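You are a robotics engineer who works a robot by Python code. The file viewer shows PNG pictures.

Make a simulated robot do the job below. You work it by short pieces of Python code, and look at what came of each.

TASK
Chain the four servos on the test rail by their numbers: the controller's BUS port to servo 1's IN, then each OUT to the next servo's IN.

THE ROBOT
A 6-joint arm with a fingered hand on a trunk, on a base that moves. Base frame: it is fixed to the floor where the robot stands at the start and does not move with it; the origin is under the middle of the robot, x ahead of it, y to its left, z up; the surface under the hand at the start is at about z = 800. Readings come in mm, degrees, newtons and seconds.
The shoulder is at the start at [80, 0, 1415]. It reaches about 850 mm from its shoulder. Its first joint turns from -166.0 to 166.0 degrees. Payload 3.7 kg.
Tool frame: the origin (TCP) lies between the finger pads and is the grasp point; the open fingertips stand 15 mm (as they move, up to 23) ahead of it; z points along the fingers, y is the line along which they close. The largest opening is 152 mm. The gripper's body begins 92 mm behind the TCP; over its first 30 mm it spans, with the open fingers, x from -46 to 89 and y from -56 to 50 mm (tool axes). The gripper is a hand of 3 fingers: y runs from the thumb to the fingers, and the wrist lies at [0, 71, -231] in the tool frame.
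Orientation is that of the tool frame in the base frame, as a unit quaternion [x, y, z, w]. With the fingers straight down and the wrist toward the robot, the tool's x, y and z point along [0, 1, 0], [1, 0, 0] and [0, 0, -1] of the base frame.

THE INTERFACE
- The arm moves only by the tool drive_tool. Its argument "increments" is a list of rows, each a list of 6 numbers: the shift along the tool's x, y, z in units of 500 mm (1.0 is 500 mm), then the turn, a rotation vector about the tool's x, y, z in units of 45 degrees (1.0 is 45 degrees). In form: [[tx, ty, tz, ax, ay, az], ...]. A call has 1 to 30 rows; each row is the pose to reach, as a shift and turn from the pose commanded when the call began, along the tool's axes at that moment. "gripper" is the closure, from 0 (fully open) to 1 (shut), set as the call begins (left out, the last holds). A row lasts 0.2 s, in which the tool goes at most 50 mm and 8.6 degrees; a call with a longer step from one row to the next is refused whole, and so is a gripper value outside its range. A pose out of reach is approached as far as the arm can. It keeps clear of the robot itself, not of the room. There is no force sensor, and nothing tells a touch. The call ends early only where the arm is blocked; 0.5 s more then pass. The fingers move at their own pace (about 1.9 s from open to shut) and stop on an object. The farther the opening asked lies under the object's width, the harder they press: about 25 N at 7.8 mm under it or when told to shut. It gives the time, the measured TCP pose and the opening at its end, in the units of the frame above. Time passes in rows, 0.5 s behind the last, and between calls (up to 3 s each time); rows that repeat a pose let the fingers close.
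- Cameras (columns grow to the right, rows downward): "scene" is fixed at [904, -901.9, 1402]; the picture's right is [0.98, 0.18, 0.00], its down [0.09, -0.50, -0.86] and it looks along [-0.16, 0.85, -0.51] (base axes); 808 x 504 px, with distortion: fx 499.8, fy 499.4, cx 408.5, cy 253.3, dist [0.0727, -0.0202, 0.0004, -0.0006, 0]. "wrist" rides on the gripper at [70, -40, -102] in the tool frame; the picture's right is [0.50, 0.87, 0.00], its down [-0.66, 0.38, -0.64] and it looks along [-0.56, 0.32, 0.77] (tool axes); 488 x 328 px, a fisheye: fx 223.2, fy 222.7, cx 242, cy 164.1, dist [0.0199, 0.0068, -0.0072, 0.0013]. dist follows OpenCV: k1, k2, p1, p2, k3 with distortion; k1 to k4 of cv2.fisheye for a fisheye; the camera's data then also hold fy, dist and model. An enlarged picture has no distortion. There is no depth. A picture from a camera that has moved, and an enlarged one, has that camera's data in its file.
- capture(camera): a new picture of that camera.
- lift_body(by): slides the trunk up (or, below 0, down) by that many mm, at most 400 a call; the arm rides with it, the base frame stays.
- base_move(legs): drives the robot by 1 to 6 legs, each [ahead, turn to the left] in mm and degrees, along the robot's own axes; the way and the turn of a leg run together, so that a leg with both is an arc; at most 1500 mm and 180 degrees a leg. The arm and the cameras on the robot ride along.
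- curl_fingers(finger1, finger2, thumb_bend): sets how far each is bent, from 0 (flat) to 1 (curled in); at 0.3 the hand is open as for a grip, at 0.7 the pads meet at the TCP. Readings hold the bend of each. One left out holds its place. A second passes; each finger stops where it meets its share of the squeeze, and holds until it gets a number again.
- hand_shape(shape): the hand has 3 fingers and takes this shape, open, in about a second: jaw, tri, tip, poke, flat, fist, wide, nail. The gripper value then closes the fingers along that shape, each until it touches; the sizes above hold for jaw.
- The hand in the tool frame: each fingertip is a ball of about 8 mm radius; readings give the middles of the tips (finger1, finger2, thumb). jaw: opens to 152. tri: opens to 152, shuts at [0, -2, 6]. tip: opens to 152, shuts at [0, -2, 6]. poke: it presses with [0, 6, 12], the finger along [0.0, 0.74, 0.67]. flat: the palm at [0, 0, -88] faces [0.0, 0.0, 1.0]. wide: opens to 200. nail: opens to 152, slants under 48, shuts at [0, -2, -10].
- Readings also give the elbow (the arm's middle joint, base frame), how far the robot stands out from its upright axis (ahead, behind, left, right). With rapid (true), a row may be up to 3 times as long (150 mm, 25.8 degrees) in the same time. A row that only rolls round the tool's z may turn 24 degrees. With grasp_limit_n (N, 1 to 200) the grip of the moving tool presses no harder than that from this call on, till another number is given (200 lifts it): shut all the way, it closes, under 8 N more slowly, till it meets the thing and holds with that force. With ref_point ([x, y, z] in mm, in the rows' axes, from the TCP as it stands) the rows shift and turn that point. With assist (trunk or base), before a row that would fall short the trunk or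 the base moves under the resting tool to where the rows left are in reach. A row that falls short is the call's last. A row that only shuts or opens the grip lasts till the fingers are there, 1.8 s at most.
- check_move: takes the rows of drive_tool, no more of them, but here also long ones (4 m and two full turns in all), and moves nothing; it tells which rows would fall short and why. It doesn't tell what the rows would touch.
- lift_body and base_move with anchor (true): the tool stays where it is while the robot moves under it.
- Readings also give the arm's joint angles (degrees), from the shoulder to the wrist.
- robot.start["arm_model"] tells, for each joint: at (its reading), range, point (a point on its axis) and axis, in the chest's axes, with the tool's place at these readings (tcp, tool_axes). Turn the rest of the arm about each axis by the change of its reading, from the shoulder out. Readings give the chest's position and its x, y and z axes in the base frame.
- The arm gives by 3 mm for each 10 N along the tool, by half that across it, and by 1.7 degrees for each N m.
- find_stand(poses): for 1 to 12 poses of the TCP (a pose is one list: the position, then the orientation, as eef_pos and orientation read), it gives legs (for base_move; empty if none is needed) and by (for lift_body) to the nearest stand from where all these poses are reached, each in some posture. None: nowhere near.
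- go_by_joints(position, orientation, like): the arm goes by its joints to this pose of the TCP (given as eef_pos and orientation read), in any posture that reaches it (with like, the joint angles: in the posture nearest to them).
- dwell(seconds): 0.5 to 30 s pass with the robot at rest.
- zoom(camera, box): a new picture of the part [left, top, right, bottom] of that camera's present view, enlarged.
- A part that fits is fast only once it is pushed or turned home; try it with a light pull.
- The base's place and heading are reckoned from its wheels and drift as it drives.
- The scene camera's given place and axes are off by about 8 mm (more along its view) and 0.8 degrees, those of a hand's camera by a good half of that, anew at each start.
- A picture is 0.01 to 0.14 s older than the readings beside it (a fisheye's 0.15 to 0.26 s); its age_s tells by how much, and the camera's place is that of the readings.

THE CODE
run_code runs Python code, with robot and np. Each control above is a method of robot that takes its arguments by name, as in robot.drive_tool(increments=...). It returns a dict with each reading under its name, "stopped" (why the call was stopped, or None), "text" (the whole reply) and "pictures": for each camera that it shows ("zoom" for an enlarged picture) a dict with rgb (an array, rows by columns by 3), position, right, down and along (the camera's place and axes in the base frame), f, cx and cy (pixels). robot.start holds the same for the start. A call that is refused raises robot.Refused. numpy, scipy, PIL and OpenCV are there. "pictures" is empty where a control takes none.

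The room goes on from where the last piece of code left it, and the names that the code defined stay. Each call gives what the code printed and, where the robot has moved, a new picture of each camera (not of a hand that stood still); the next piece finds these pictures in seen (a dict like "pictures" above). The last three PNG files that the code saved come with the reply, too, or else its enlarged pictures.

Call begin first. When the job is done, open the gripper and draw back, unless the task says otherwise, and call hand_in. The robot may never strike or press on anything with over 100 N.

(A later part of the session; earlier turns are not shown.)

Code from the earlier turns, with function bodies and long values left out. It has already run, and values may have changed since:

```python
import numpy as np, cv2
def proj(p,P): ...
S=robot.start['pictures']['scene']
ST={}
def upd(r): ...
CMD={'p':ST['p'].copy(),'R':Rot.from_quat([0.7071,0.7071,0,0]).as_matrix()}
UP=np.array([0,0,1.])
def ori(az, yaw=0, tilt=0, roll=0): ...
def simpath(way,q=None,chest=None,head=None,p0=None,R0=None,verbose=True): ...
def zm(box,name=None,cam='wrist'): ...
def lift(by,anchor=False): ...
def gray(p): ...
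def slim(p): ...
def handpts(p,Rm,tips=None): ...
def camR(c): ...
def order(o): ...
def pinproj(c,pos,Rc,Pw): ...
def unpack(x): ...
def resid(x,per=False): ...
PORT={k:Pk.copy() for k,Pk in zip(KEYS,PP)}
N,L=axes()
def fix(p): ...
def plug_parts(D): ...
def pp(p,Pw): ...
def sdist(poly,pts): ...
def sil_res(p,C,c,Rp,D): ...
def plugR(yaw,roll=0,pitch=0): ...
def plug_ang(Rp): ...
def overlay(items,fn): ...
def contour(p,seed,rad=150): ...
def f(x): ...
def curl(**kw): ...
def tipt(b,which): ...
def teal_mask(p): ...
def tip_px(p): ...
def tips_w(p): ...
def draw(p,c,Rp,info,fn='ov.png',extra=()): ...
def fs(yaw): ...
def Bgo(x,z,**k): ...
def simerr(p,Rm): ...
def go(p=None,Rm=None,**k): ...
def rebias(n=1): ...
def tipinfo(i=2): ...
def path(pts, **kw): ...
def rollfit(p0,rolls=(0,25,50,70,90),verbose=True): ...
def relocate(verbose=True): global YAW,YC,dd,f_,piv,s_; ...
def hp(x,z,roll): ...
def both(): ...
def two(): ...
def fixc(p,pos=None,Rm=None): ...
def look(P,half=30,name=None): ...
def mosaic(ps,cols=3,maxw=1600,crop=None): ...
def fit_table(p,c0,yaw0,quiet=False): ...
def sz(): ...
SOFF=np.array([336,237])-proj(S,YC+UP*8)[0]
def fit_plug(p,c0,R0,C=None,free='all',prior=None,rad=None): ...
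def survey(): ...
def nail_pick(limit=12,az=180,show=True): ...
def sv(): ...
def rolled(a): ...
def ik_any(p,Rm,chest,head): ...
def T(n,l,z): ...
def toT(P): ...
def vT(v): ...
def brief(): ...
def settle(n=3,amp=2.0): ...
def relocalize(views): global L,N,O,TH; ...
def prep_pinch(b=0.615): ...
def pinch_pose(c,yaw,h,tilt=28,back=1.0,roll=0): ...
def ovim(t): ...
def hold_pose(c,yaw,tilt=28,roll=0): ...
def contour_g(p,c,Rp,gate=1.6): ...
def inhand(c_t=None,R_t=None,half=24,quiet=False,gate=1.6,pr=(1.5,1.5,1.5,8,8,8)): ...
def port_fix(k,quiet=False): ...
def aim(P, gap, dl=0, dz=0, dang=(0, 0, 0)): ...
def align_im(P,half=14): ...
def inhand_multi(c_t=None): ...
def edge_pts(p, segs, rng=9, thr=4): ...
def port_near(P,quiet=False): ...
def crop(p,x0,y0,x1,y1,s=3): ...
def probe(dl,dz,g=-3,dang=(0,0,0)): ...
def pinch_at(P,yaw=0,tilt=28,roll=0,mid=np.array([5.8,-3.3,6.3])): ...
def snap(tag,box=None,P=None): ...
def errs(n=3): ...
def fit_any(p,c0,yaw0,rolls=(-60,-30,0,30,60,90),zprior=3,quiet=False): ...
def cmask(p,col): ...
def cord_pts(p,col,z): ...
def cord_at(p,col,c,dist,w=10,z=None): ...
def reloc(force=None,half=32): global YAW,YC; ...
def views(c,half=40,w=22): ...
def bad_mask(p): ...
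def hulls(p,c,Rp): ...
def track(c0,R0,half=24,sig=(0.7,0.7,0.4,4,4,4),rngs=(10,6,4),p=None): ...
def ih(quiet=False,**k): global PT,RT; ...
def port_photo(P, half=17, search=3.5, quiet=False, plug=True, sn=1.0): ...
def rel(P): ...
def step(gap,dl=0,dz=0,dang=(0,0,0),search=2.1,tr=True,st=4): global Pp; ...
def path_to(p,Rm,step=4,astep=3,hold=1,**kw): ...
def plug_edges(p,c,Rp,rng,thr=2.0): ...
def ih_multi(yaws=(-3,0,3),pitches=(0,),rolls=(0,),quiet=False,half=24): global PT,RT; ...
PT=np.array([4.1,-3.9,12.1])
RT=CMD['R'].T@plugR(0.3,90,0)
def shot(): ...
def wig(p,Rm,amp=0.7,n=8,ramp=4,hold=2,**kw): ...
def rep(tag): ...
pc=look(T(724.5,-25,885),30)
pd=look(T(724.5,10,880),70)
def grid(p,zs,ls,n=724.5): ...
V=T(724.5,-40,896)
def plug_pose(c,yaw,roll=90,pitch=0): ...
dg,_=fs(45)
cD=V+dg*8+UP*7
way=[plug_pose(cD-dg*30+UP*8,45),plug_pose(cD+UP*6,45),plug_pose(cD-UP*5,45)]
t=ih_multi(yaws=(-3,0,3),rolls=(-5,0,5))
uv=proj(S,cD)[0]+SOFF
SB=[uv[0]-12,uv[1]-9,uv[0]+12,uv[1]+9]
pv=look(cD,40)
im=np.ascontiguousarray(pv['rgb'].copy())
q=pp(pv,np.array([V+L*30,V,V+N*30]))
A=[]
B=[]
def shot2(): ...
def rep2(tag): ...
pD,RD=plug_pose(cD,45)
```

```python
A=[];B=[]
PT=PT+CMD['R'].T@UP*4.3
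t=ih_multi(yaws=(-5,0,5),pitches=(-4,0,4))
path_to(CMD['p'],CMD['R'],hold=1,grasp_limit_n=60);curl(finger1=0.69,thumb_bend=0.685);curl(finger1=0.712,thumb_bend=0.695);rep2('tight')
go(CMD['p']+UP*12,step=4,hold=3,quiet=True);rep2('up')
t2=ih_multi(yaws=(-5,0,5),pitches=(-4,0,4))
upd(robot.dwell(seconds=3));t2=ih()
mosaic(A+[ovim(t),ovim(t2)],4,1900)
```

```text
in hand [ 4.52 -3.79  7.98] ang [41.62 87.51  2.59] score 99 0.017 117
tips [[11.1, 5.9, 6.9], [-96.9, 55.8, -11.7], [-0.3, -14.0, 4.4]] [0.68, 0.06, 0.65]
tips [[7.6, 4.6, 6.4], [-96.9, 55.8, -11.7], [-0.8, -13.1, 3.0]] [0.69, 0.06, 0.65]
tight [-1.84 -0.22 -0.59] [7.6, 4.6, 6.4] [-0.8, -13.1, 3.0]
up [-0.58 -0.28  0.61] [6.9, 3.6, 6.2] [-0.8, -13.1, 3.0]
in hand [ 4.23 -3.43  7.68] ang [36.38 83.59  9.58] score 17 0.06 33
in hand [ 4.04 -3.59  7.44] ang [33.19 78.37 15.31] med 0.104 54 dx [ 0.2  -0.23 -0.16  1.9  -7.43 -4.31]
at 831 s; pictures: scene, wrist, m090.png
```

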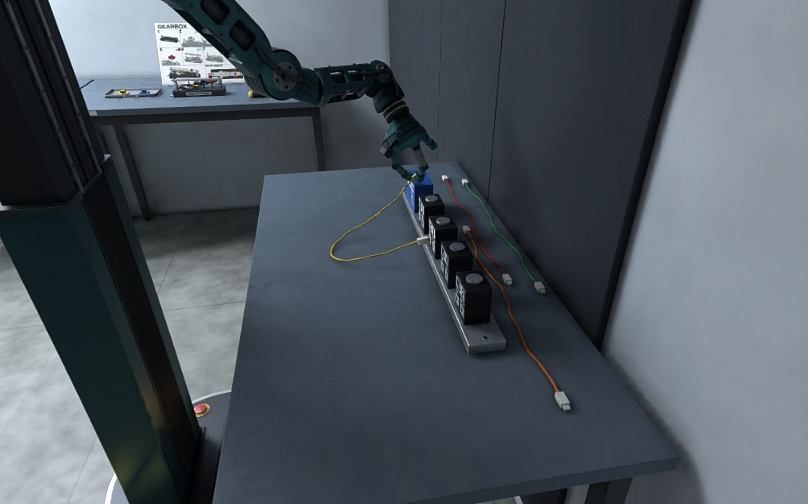

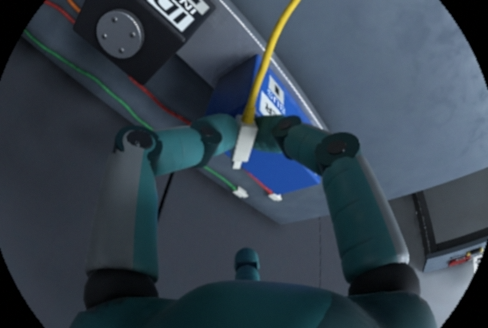

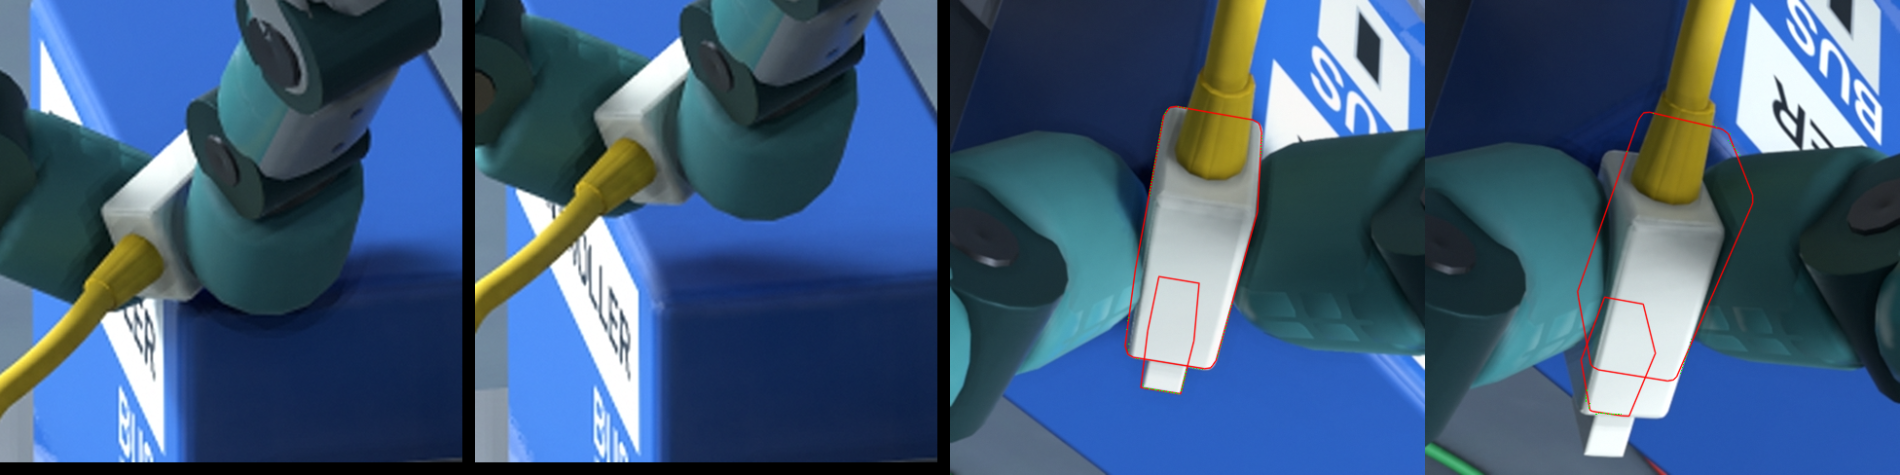

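```python
def ih_global(c_t=None,quiet=False,tilt=24):
    global PT,RT
    tp=np.array(ST['r']['fingertips']);c_t=(tp[0]+tp[2])/2+np.array([-1,0.5,1]) if c_t is None else c_t
    c0=CMD['p']+CMD['R']@c_t;p=look(c0,28);ppm=p['f']/np.linalg.norm(c0-p['position']);u0=pp(p,c0[None])[0]
    C=contour(p,u0,12*ppm);C=C[np.linalg.norm(C-u0,axis=1)<22*ppm]
    Rb=CMD['R']@ori(150,0,tilt).T;res=[]
    for yaw in(-12,0,12):
        for roll in(65,90,115):
            c,Rp,info=fit_plug(p,c0,Rb@plugR(yaw,roll),C=C,prior=[9,9,9,60,60,60])
            _,c,Rp,info=track(c,Rp,p=p,rngs=(8,5,3),sig=(1,1,1,5,5,5))
            E=plug_edges(p,c,Rp,3);r=np.array([abs((pp(p,(c+Rp@e[0])[None])[0]-e[1])@e[2]) for e in E]);res.append((np.exp(-(r/0.8)**2).sum(),c,Rp,info))
    res.sort(key=lambda r:-r[0]);sc,c,Rp,info=res[0]
    PT=(c-CMD['p'])@CMD['R'];RT=CMD['R'].T@Rp
    if not quiet:print('in hand',PT,'ang',plug_ang(Rp),'score %.0f'%sc,info['med'],info['n'],'rel',plug_ang(ori(150,0,tilt)@RT))
    return p,c,Rp,info
t=ih_global(np.array([3,-3.5,4.]))
go(CMD['p']+UP*3,step=2,hold=10,quiet=True);print(ST['r']['fingertips'])
t2=ih()
mosaic([ovim(t),ovim(t2)],4,1900)
```

```text
in hand [ 1.26 -4.37  3.42] ang [37.32 76.67 17.18] score 63 0.023 72 rel [-16.04  86.98  24.75]
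[[6.9, 3.6, 6.2], [-96.9, 55.8, -11.7], [-0.8, -13.1, 3.0]]
in hand [ 1.27 -4.7   3.16] ang [37.65 73.41 16.84] med 0.014 85 dx [ 0.28 -0.04 -0.31 -1.91 -2.48 -0.62]
at 833 s; pictures: scene, wrist, m091.png
```

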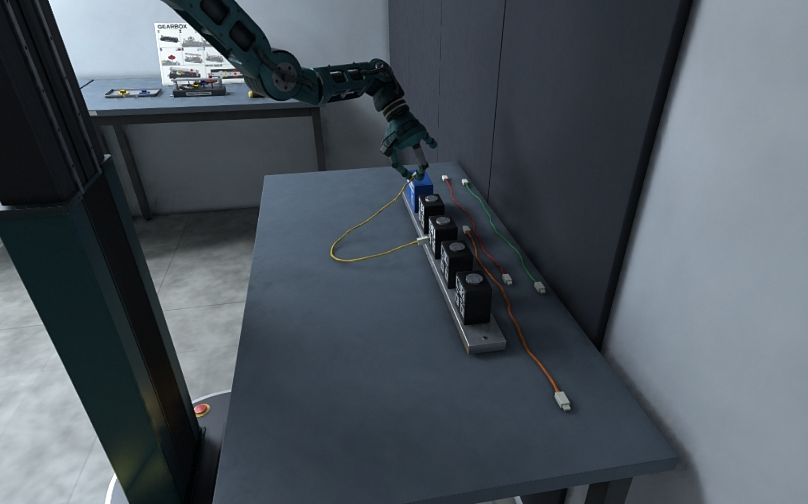

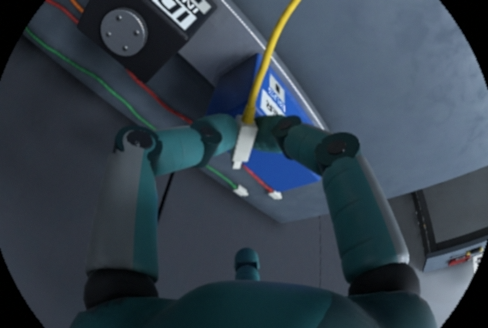

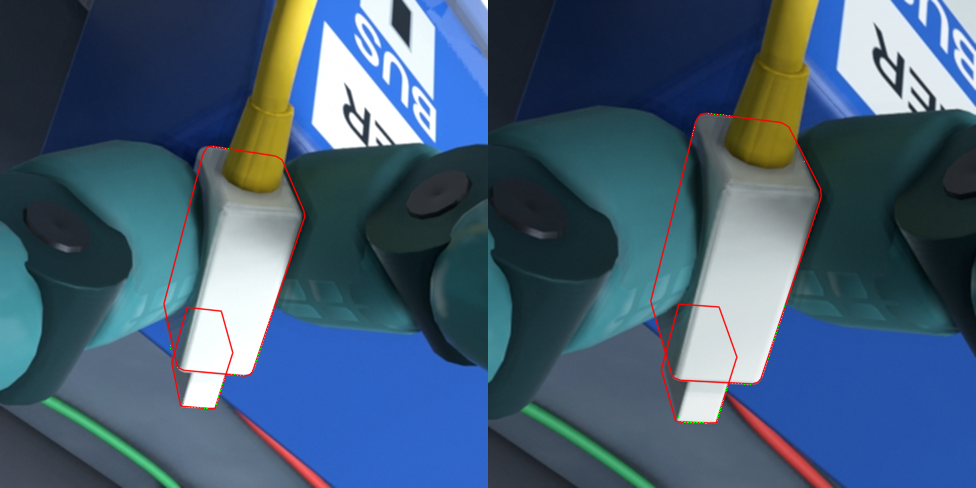

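```python
A=[];B=[]
cD=V+dg*12+UP*7
curl(finger1=0.682,thumb_bend=0.682)
t=ih_global(PT)
pD,RD=plug_pose(cD,45)
print(plug_ang(ori(150,0,0)@RT),toT(pD))
pF,RF=pinch_at(cD-dg*3+UP*0.5,45,26,0,mid=np.array([6.2,-3.6,6.3]));print(toT(pF))
path_to(pF+UP*8,RF,step=3,hold=2);rep2('above')
path_to(pF+UP*2,RF,step=2,hold=2);rep2('near')
path_to(pF,RF,step=1,hold=2);curl(finger1=0.672,thumb_bend=0.672);rep2('loose')
mosaic(A+B,3,1900)
```

```text
tips [[13.9, 8.3, 7.0], [-96.9, 55.8, -11.7], [-0.3, -8.4, 6.7]] [0.65, 0.06, 0.7]
in hand [ 5.93 -0.41  6.31] ang [60.54 79.12 14.11] score 82 0.017 113 rel [ 8.84 85.18 24.93]
[ 8.02 88.77  1.18] [739.01 -30.39 909.13]
[733.46 -31.02 912.31]
above [ 0.01 -0.55  0.29] [11.2, 6.2, 6.4] [0.8, -10.8, 8.1]
near [-0.1  -0.29  1.59] [11.2, 6.2, 6.4] [0.9, -9.9, 8.5]
tips [[11.9, 6.7, 6.6], [-96.9, 55.8, -11.7], [0.2, -13.9, 8.0]] [0.67, 0.06, 0.69]
loose [ 0.23 -1.92  2.69] [11.9, 6.7, 6.6] [0.2, -13.9, 8.0]
at 841 s; pictures: scene, wrist, m092.png
```

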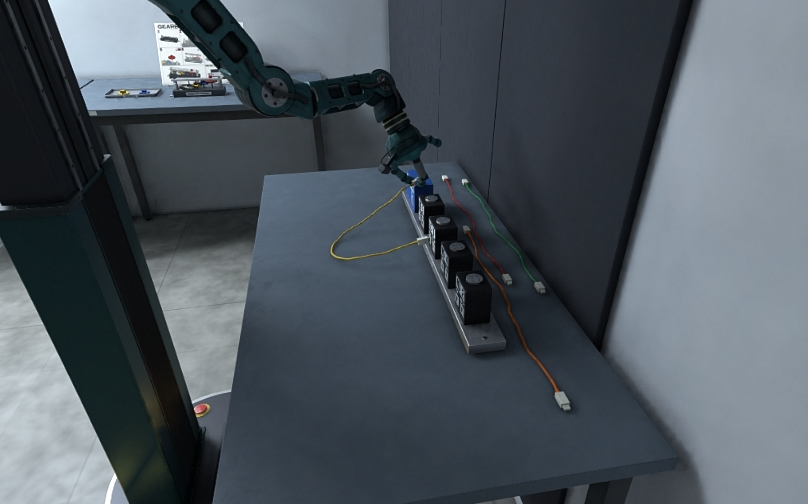

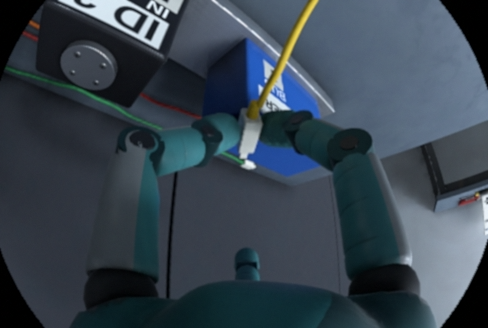

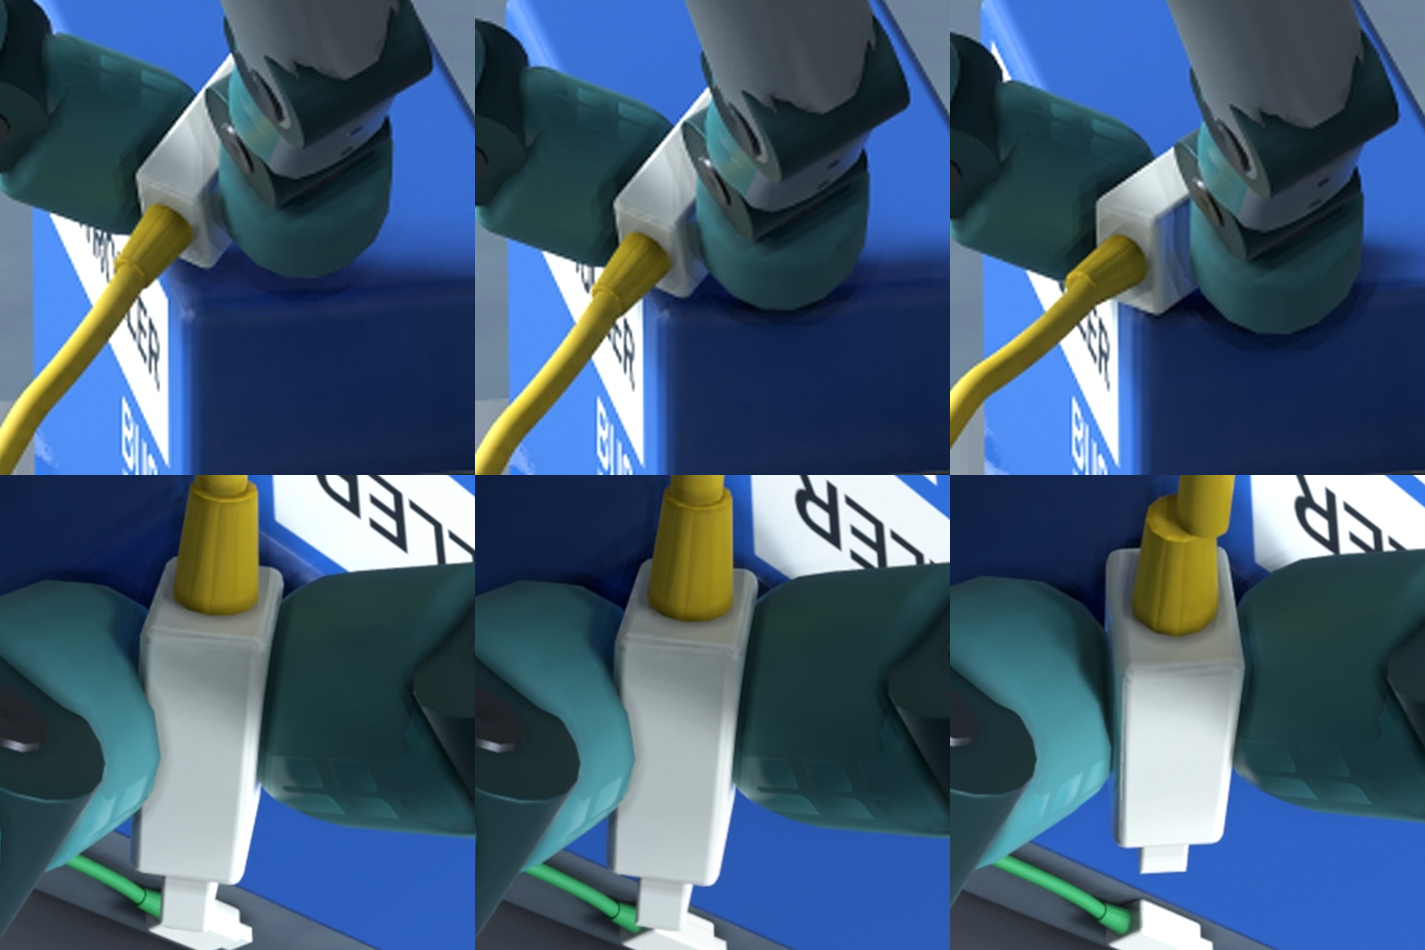

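```python
A=[];B=[]
path_to(pF+UP*1.5-dg*1,RF,step=1,hold=3);rep2('rest')
t=ih_global()
curl(finger1=0.686,thumb_bend=0.686);rep2('closed')
go(CMD['p']+UP*10,step=4,hold=3,quiet=True);rep2('up')
t2=ih_global()
mosaic(A+[ovim(t)[:475,:475]]+B+[ovim(t2)[:475,:475]],4,1900)
```

```text
rest [-0.64 -1.13 -1.31] [13.2, 7.7, 4.4] [-1.1, -13.0, 5.3]
in hand [ 2.48 -2.05 11.24] ang [36.79 93.07  0.33] score 65 0.013 71 rel [-8.22 92.79 -1.65]
tips [[12.1, 6.7, 7.9], [-96.9, 55.8, -11.7], [0.1, -11.6, 8.6]] [0.66, 0.06, 0.7]
closed [-1.67 -2.13  0.49] [12.1, 6.7, 7.9] [0.1, -11.6, 8.6]
up [ 0.56 -0.53 -0.01] [12.1, 6.7, 7.9] [0.1, -11.6, 8.6]
in hand [ 1.35  0.04 14.06] ang [37.64 91.6   2.81] score 40 0.049 62 rel [-7.35 91.34  0.82]
at 850 s; pictures: scene, wrist, m093.png
```

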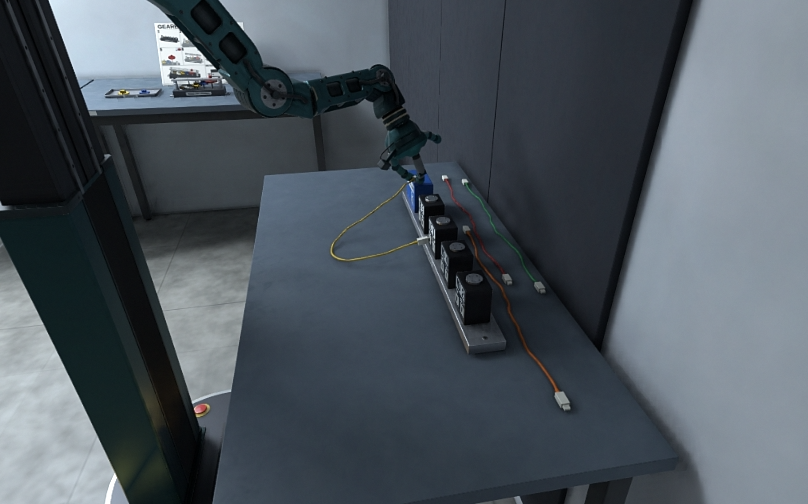

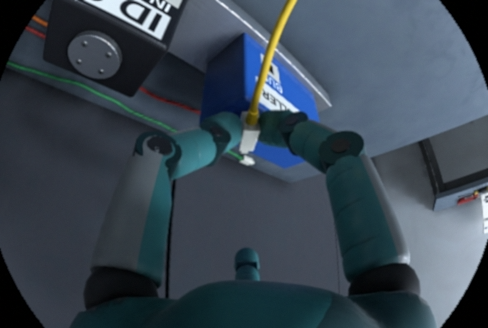

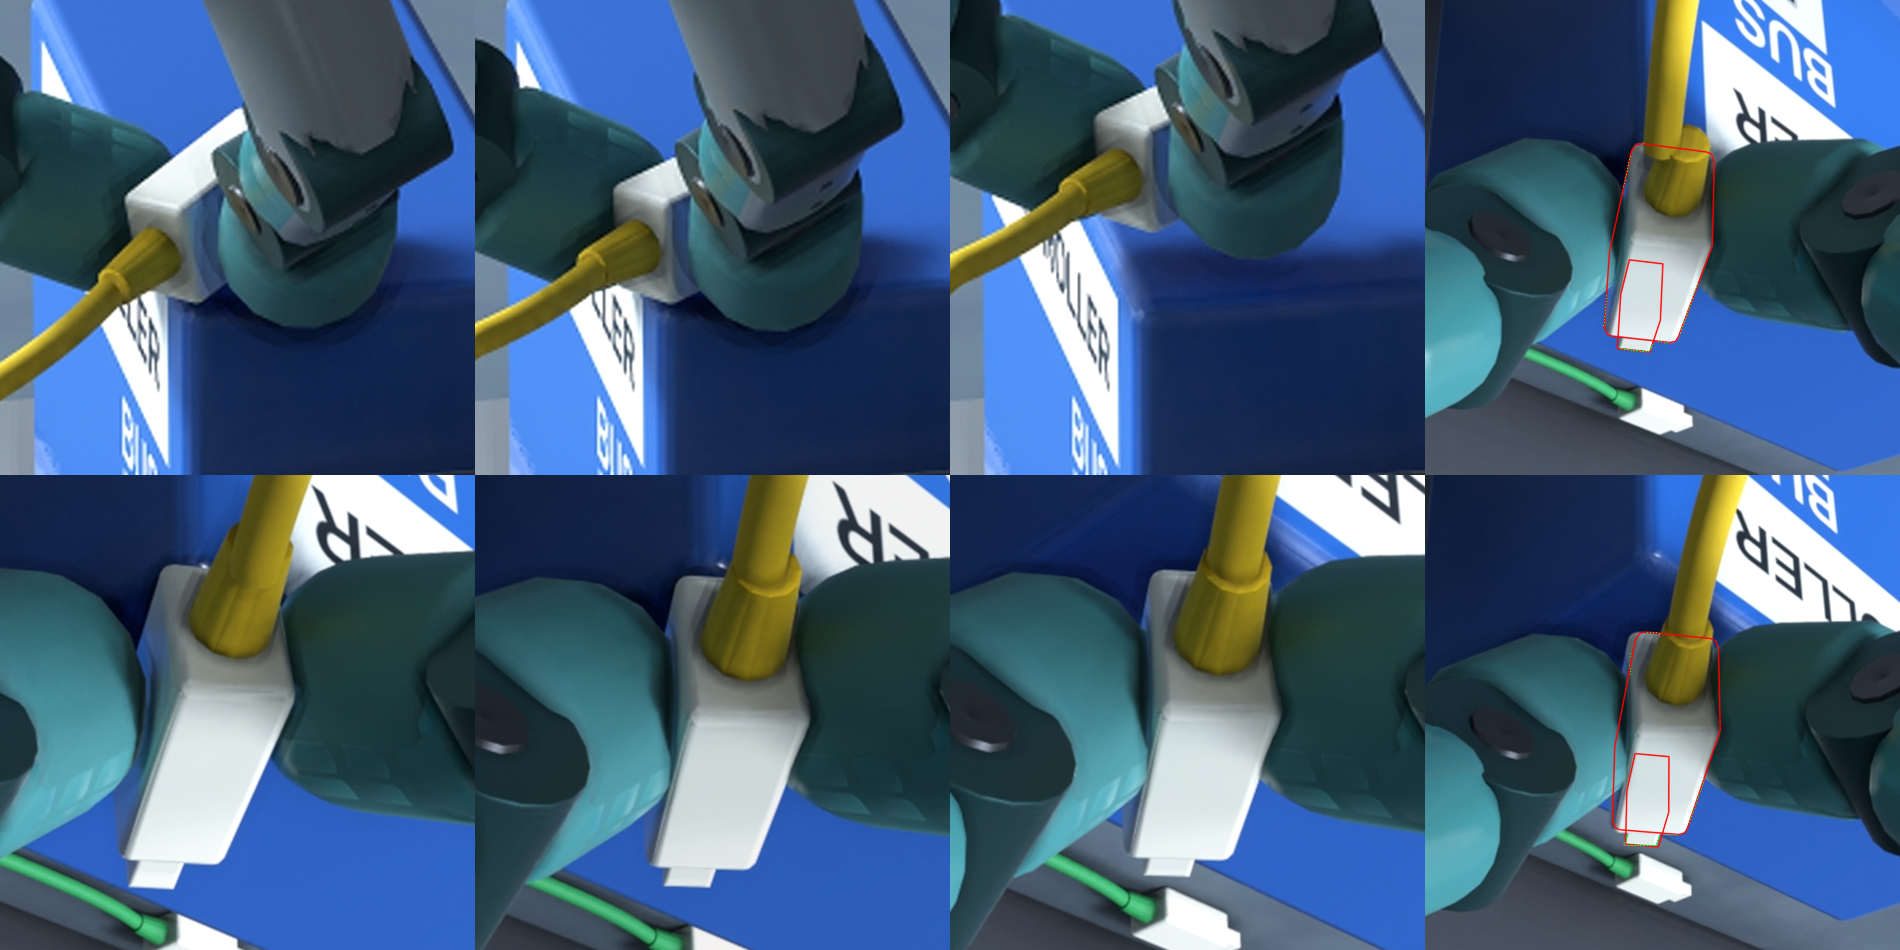

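```python
P=PORT['BUS']
way=[(CMD['p']-dg*45+UP*2,CMD['R']),aim(P,55,dz=55)]
simpath(way)
for w_ in way: go(*w_,step=12,astep=5,hold=1,quiet=True)
lift(-52);settle(3)
go(*aim(P,58,dz=-1),step=8,hold=2)
t=ih_global(PT);t=ih()
go(*aim(P,30,dz=0),step=8,hold=2)
t2=ih();Pp=port_photo(P,search=4)
mosaic([ovim(t),ovim(t2),align_im(Pp,20)],3,1900)
```

```text
sim [700.93 -63.55 925.81] q [-26.19  17.61   0.    79.79 -30.99 -83.36 -71.09] worst 0.0 jump 8
  sim [645.35 -12.19 914.5 ] q [ -41.45   25.59    0.     64.98  -30.36 -109.07  -24.24] worst 0.0 jump 10
tcp(T) [645.19 -13.   862.5 ] err [0. 0. 0.] 0.00 deg q [ -41.5   25.7    0.    64.8  -30.5 -108.9  -24.1] open 6.9
chest [ 250.9 -166.7 1412.7]
bias [ 0.51 -0.06 -0.35] [ 0.03 -0.02 -0.03]
tcp(T) [642.67 -11.48 857.8 ] err [ 0.32  0.71 -0.7 ] 0.26 deg q [ -41.9   25.4    0.    64.4  -30.2 -108.5  -23.3] open 6.8
in hand [ 20.23 -10.3  -24.41] ang [-67.35  90.27 -13.14] score 54 0.04 87 rel [-74.38  91.59 -14.06]
in hand [ 20.03 -10.44 -24.32] ang [-67.27  89.06 -12.89] med 0.026 69 dx [ 0.23 -0.04  0.12 -1.    0.68  0.36]
tcp(T) [686.34  18.31 836.6 ] err [-0.39  0.47  1.16] 0.26 deg q [-35.8  15.5   0.   69.8 -40.2 -55.8 -76.1] open 6.8
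in hand [ 20.21 -11.29 -23.86] ang [-0.24 89.29  2.03] med 0.013 12 dx [ 0.81  0.56  0.04  0.07 -2.15 -0.25]
port offset [ 1.57  0.84 -0.03] corr 0.43 46 med px 0.15
at 859 s; pictures: scene, wrist, m094.png
```

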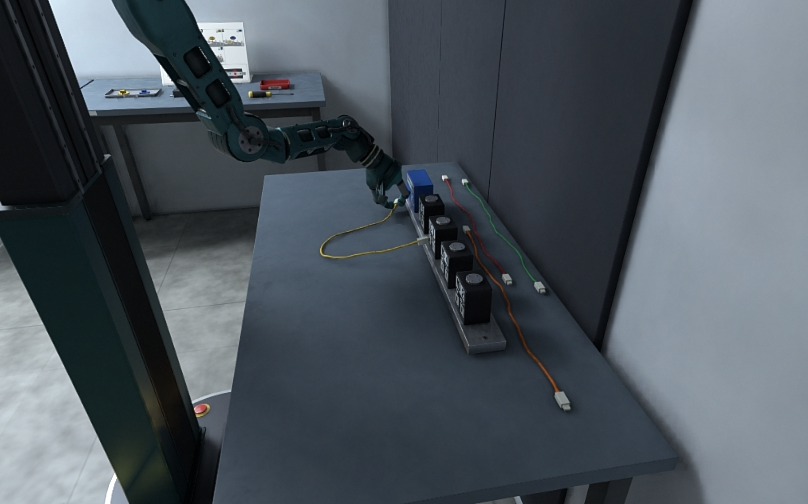

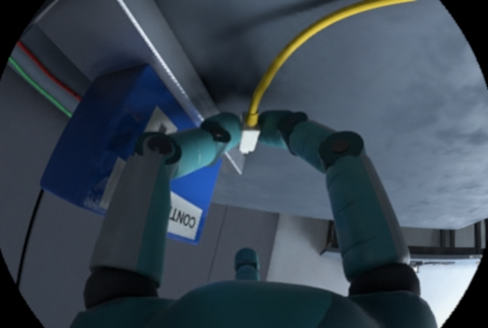

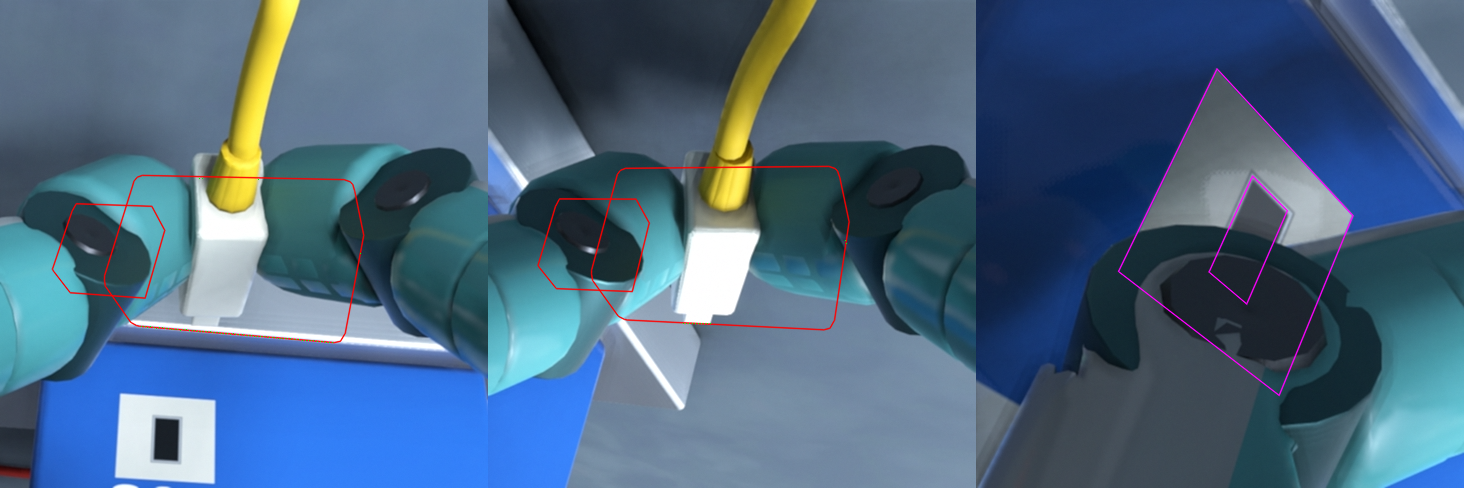

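```python
print(handpts(CMD['p'],CMD['R']),ST['r']['fingertips'])
Rgood=ori(150,45,26).T@plugR(37.64,91.6,2.81)
PT=np.array([2.0,-0.8,13.]);RT=Rgood.copy()
go(CMD['p']-N*45+UP*10,step=10,quiet=True)
go(*aim(P,85,dz=-5),step=10,astep=5,hold=2)
_ihg=ih_global
def sane(pt,rt):
    a=plug_ang(ori(150,0,24)@rt);return np.linalg.norm(pt-np.array([4.5,-2.5,9.]))<9 and abs(a[0])<22 and abs(abs(a[1])-90)<25 and abs(a[2])<30
def guard(fn):
    def w(*a,**k):
        global PT,RT
        o=PT.copy(),RT.copy();t=fn(*a,**k)
        if not sane(PT,RT): PT,RT=o;raise RuntimeError('in-hand fit not sane')
        return t
    return w
ih_global=guard(_ihg);ih=guard(ih);ih_multi=guard(ih_multi)
t=ih_multi(yaws=(-3,0,3),rolls=(-4,0,4));t2=ih(sig=(0.7,0.7,2,4,4,4));t2=ih(sig=(0.7,0.7,2,4,4,4))
mosaic([ovim(t),ovim(t2)],3,1900)
```

```text
[[677.2   17.78 822.68]
 [699.04 111.96 895.69]
 [698.03  13.27 827.69]
 [641.73 -92.57 887.29]
 [656.84 -17.67 914.87]] [[12.1, 6.7, 7.9], [-96.9, 55.8, -11.7], [0.1, -11.6, 8.6]]
tcp(T) [616.63 -11.12 852.9 ] err [ 0.02  0.51 -1.  ] 0.16 deg q [ -44.1   22.     0.    69.2  -29.6 -111.1  -22.2] open 6.8
in hand [ 1.93 -0.71 12.65] ang [ 0.93 87.26 -1.5 ] score 61 0.029 85
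in hand [ 2.67 -1.27 11.01] ang [ 1.4  87.14 -2.32] med 0.013 82 dx [ 0.07 -0.07 -1.88 -0.42  0.71  0.47]
in hand [ 2.81 -1.39 10.66] ang [ 1.54 86.86 -2.43] med 0.008 84 dx [ 0.02 -0.02 -0.39 -0.3  -0.01  0.16]
at 864 s; pictures: scene, wrist, m095.png
```

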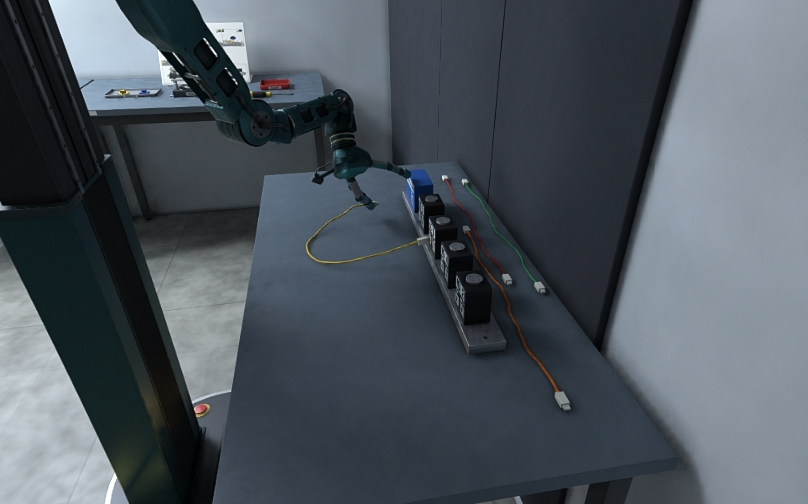

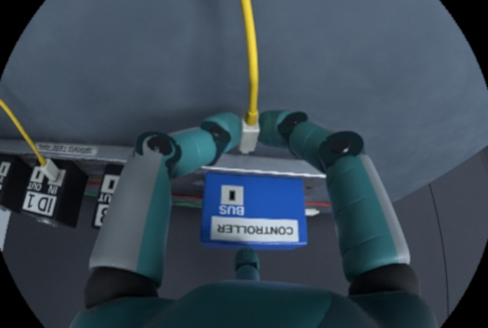

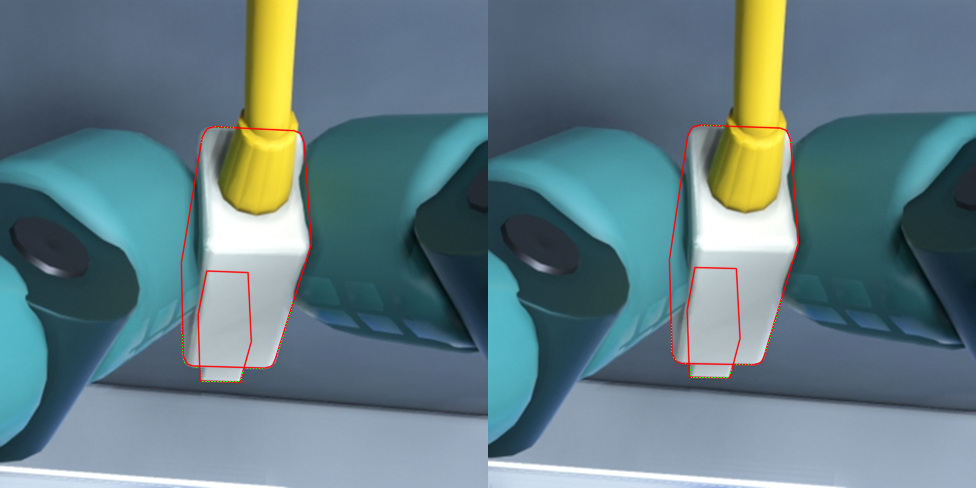

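```python
go(*aim(P,30),step=10,hold=2)
Pp=port_photo(P,search=4,sn=2);t=ih(sig=(.4,.4,.1,1.5,1.5,1.5))
A=[];
for gap in (14,7,3.5,1.5):
    path_to(*aim(Pp,gap),step=4,hold=2)
    Pp=port_photo(Pp,search=2.1,sn=0.25,quiet=True);print(gap,rel(Pp),toT(Pp),vT(ST['p']-CMD['p']));A.append(align_im(Pp,15))
uv=proj(S,Pp)[0]+SOFF;SB=[uv[0]-9,uv[1]-9,uv[0]+9,uv[1]+9]
mosaic(A[1:]+[crop(zm(SB,cam='scene'),200,100,520,420,1.5)],4,1900)
```

```text
tcp(T) [672.07 -11.76 856.4 ] err [-0.88  0.13 -0.66] 0.26 deg q [ -38.9   28.2    0.    59.4  -28.6 -102.9  -21.6] open 6.8
port offset [ 1.62 -1.43  0.08] corr 0.93 96 med px 0.22
in hand [ 2.82 -1.36 10.66] ang [ 0.01 90.17 -0.11] med 0.011 82 dx [-0.04 -0.02 -0.    0.12  0.16  0.  ]
14 [-13.69  -0.45  -0.04] [725.8  -12.17 846.23] [-0.49  0.9  -0.82]
7 [-6.83  0.2   0.19] [725.63 -12.38 846.03] [-0.23  0.1   0.53]
3.5 [-4.08 -0.59 -0.16] [726.21 -11.79 846.2 ] [-0.86 -0.75 -0.28]
1.5 [-1.51  1.11  0.14] [726.22 -12.9  846.05] [-1.28  2.01  0.16]
at 870 s; pictures: scene, wrist, m096.png
```

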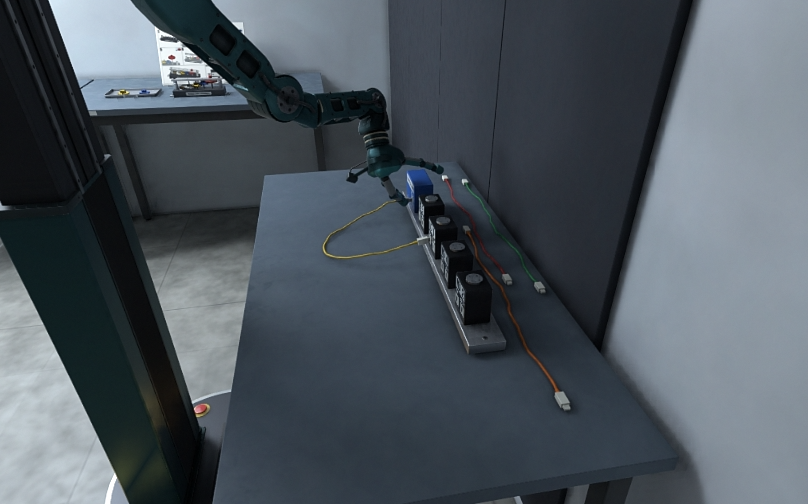

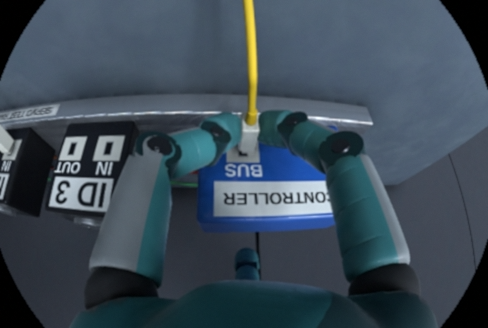

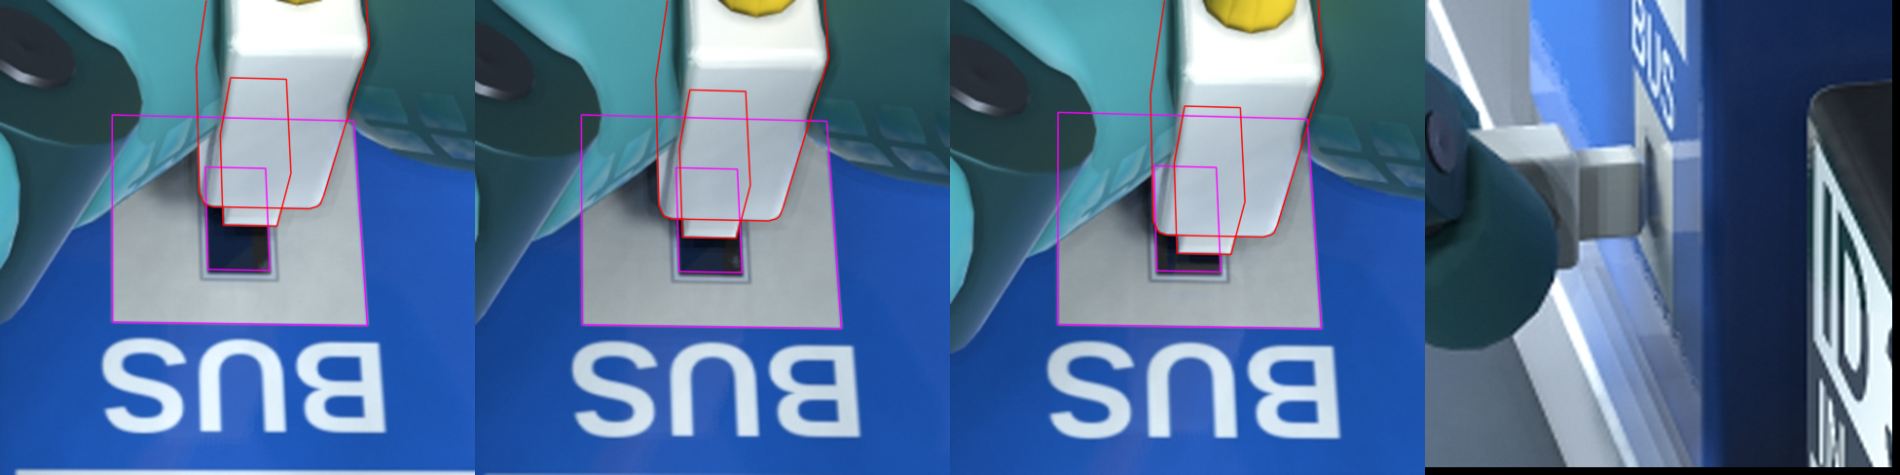

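```python
Pp=T(726.1,-12.35,846.1);A=[];B=[]
for g_ in (-0.5,-2,-3.5,-5):
    wig(*aim(Pp,g_),amp=0.5,n=8,ramp=7);rep(g_)
mosaic(A+B,4,1900)
```

```text
-0.5 [-0.56  0.16 -0.44] [12.1, 6.7, 7.9] [0.1, -11.6, 8.6]
-2 [-0.53  1.61  0.56] [12.1, 6.7, 7.9] [0.1, -11.6, 8.6]
-3.5 [-1.57  1.43  0.76] [12.1, 6.7, 7.9] [0.1, -11.6, 8.6]
-5 [-3.46 -0.14  0.76] [12.1, 6.7, 7.9] [0.1, -11.6, 8.6]
at 878 s; pictures: scene, wrist, m097.png
```

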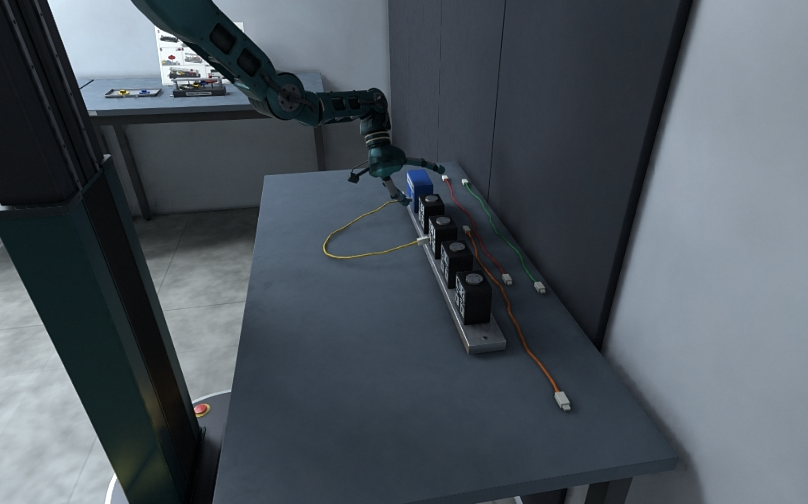

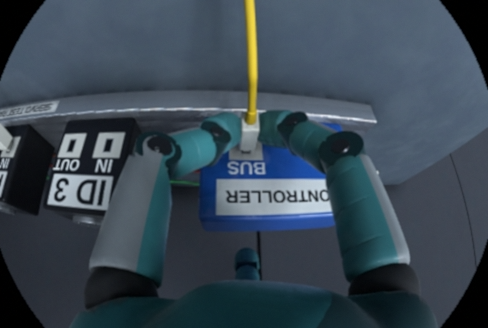

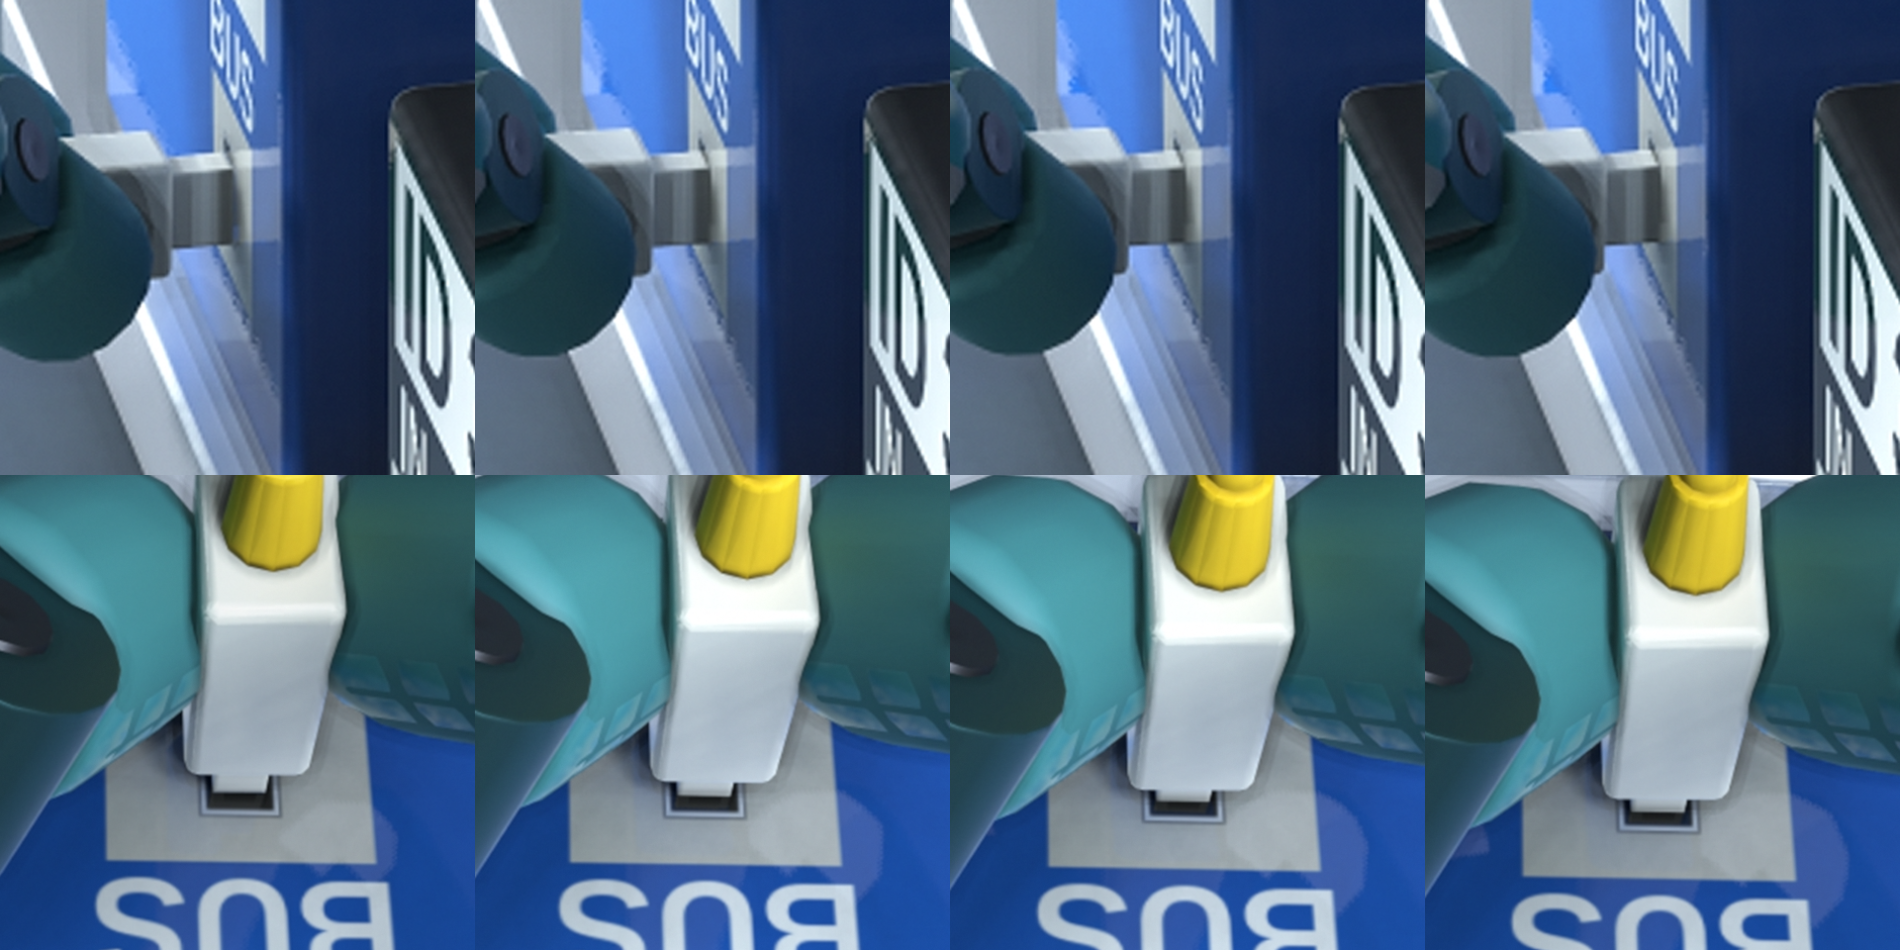

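```python
A=[];B=[]
for dz in (0.5,1.0,1.5):
    path_to(*aim(Pp,1.2,dz=dz),step=3,hold=1)
    path_to(*aim(Pp,-3.5,dz=dz),step=1.2,hold=2);rep(dz)
mosaic(A+B,3,1900)
```

```text
0.5 [-2.06 -0.95  0.36] [12.4, 7.0, 8.0] [0.1, -11.6, 8.6]
1.0 [-1.97 -0.99  0.76] [10.8, 6.9, 7.8] [0.1, -11.6, 8.6]
1.5 [-2.62  0.66  0.06] [10.8, 6.9, 7.8] [0.1, -11.6, 8.6]
at 885 s; pictures: scene, wrist, m098.png
```

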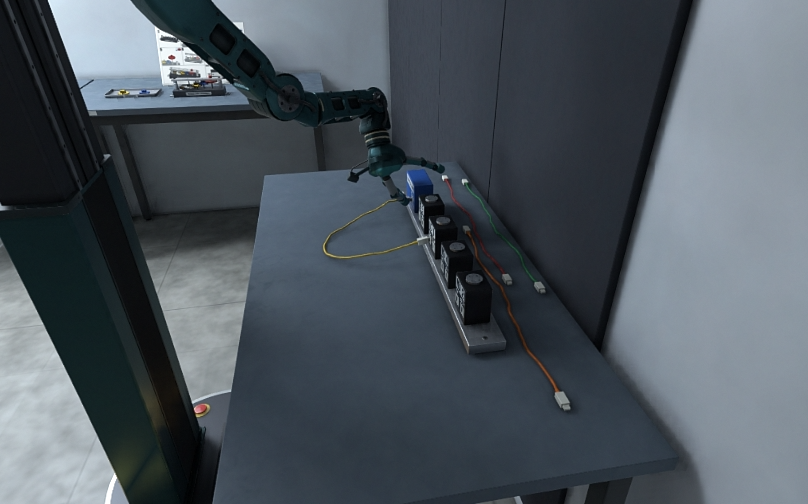

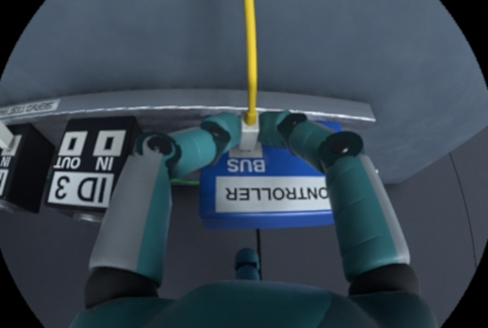

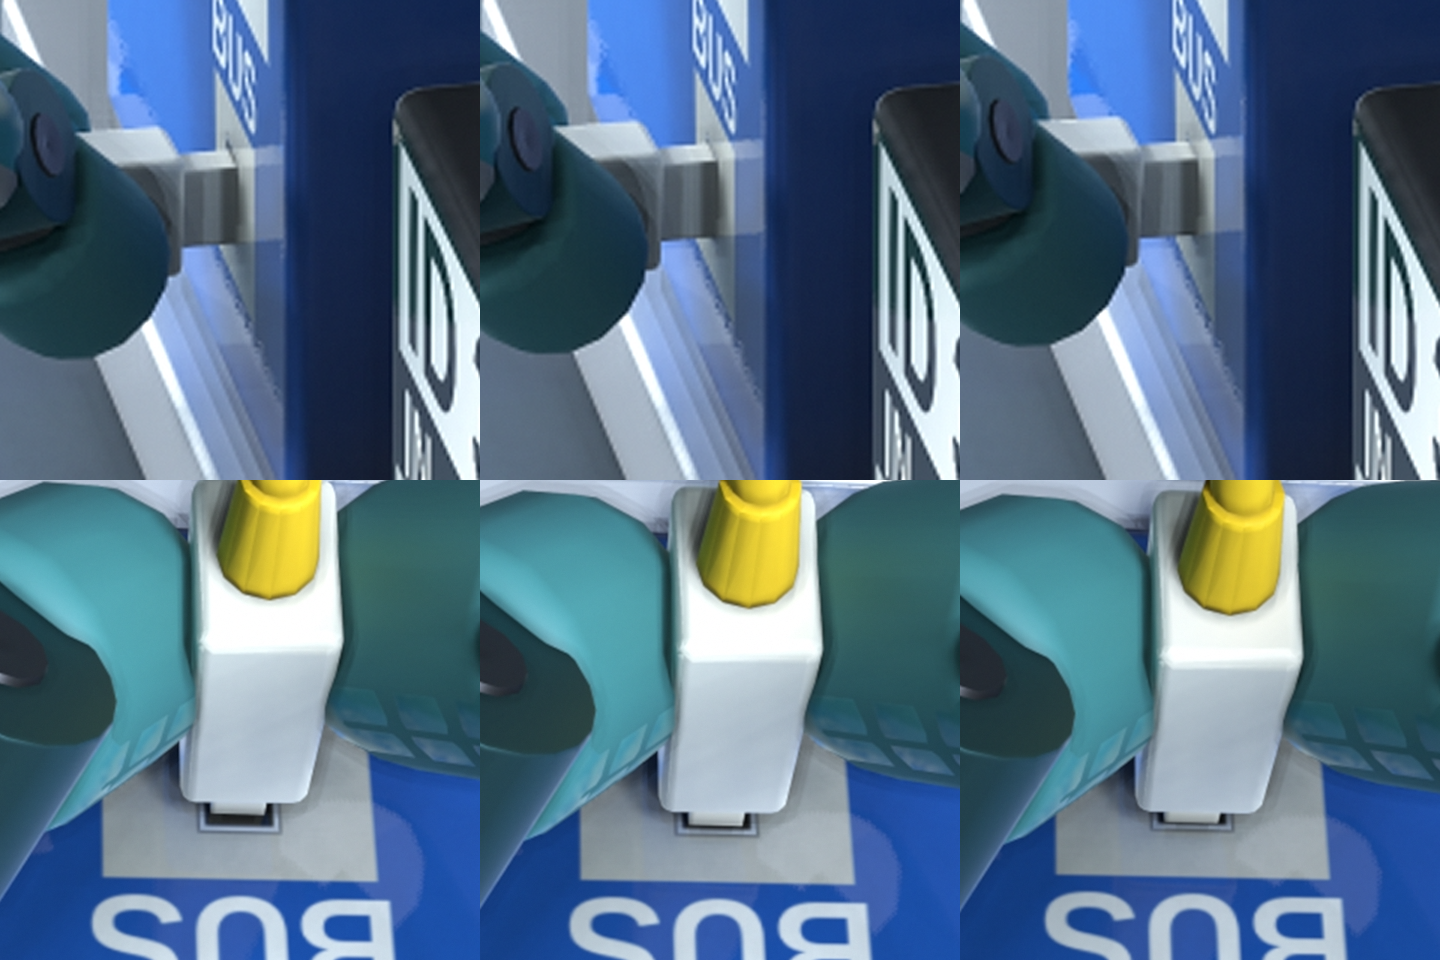

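```python
A=[];B=[]
path_to(*aim(Pp,1.2,dz=0.8),step=3,hold=1)
path_to(*aim(Pp,-3,dz=0.8),step=1.2,hold=2);rep(-3)
for g_ in (-5,-6.5,-8):
    wig(*aim(Pp,g_,dz=0.8),amp=0.8,n=8,ramp=4);rep(g_)
mosaic(A+B,4,1900)
```

```text
-3 [-2.05 -0.55  0.46] [10.8, 6.9, 7.8] [0.1, -11.6, 8.6]
-5 [-2.34 -0.57 -0.44] [10.8, 6.9, 7.8] [0.1, -11.6, 8.6]
-6.5 [-3.21 -0.6  -0.14] [10.8, 6.9, 7.8] [0.1, -11.6, 8.6]
-8 [-1.14 -0.81  0.96] [11.9, 7.2, 8.0] [-1.4, -12.3, 7.7]
at 894 s; pictures: scene, wrist, m099.png
```

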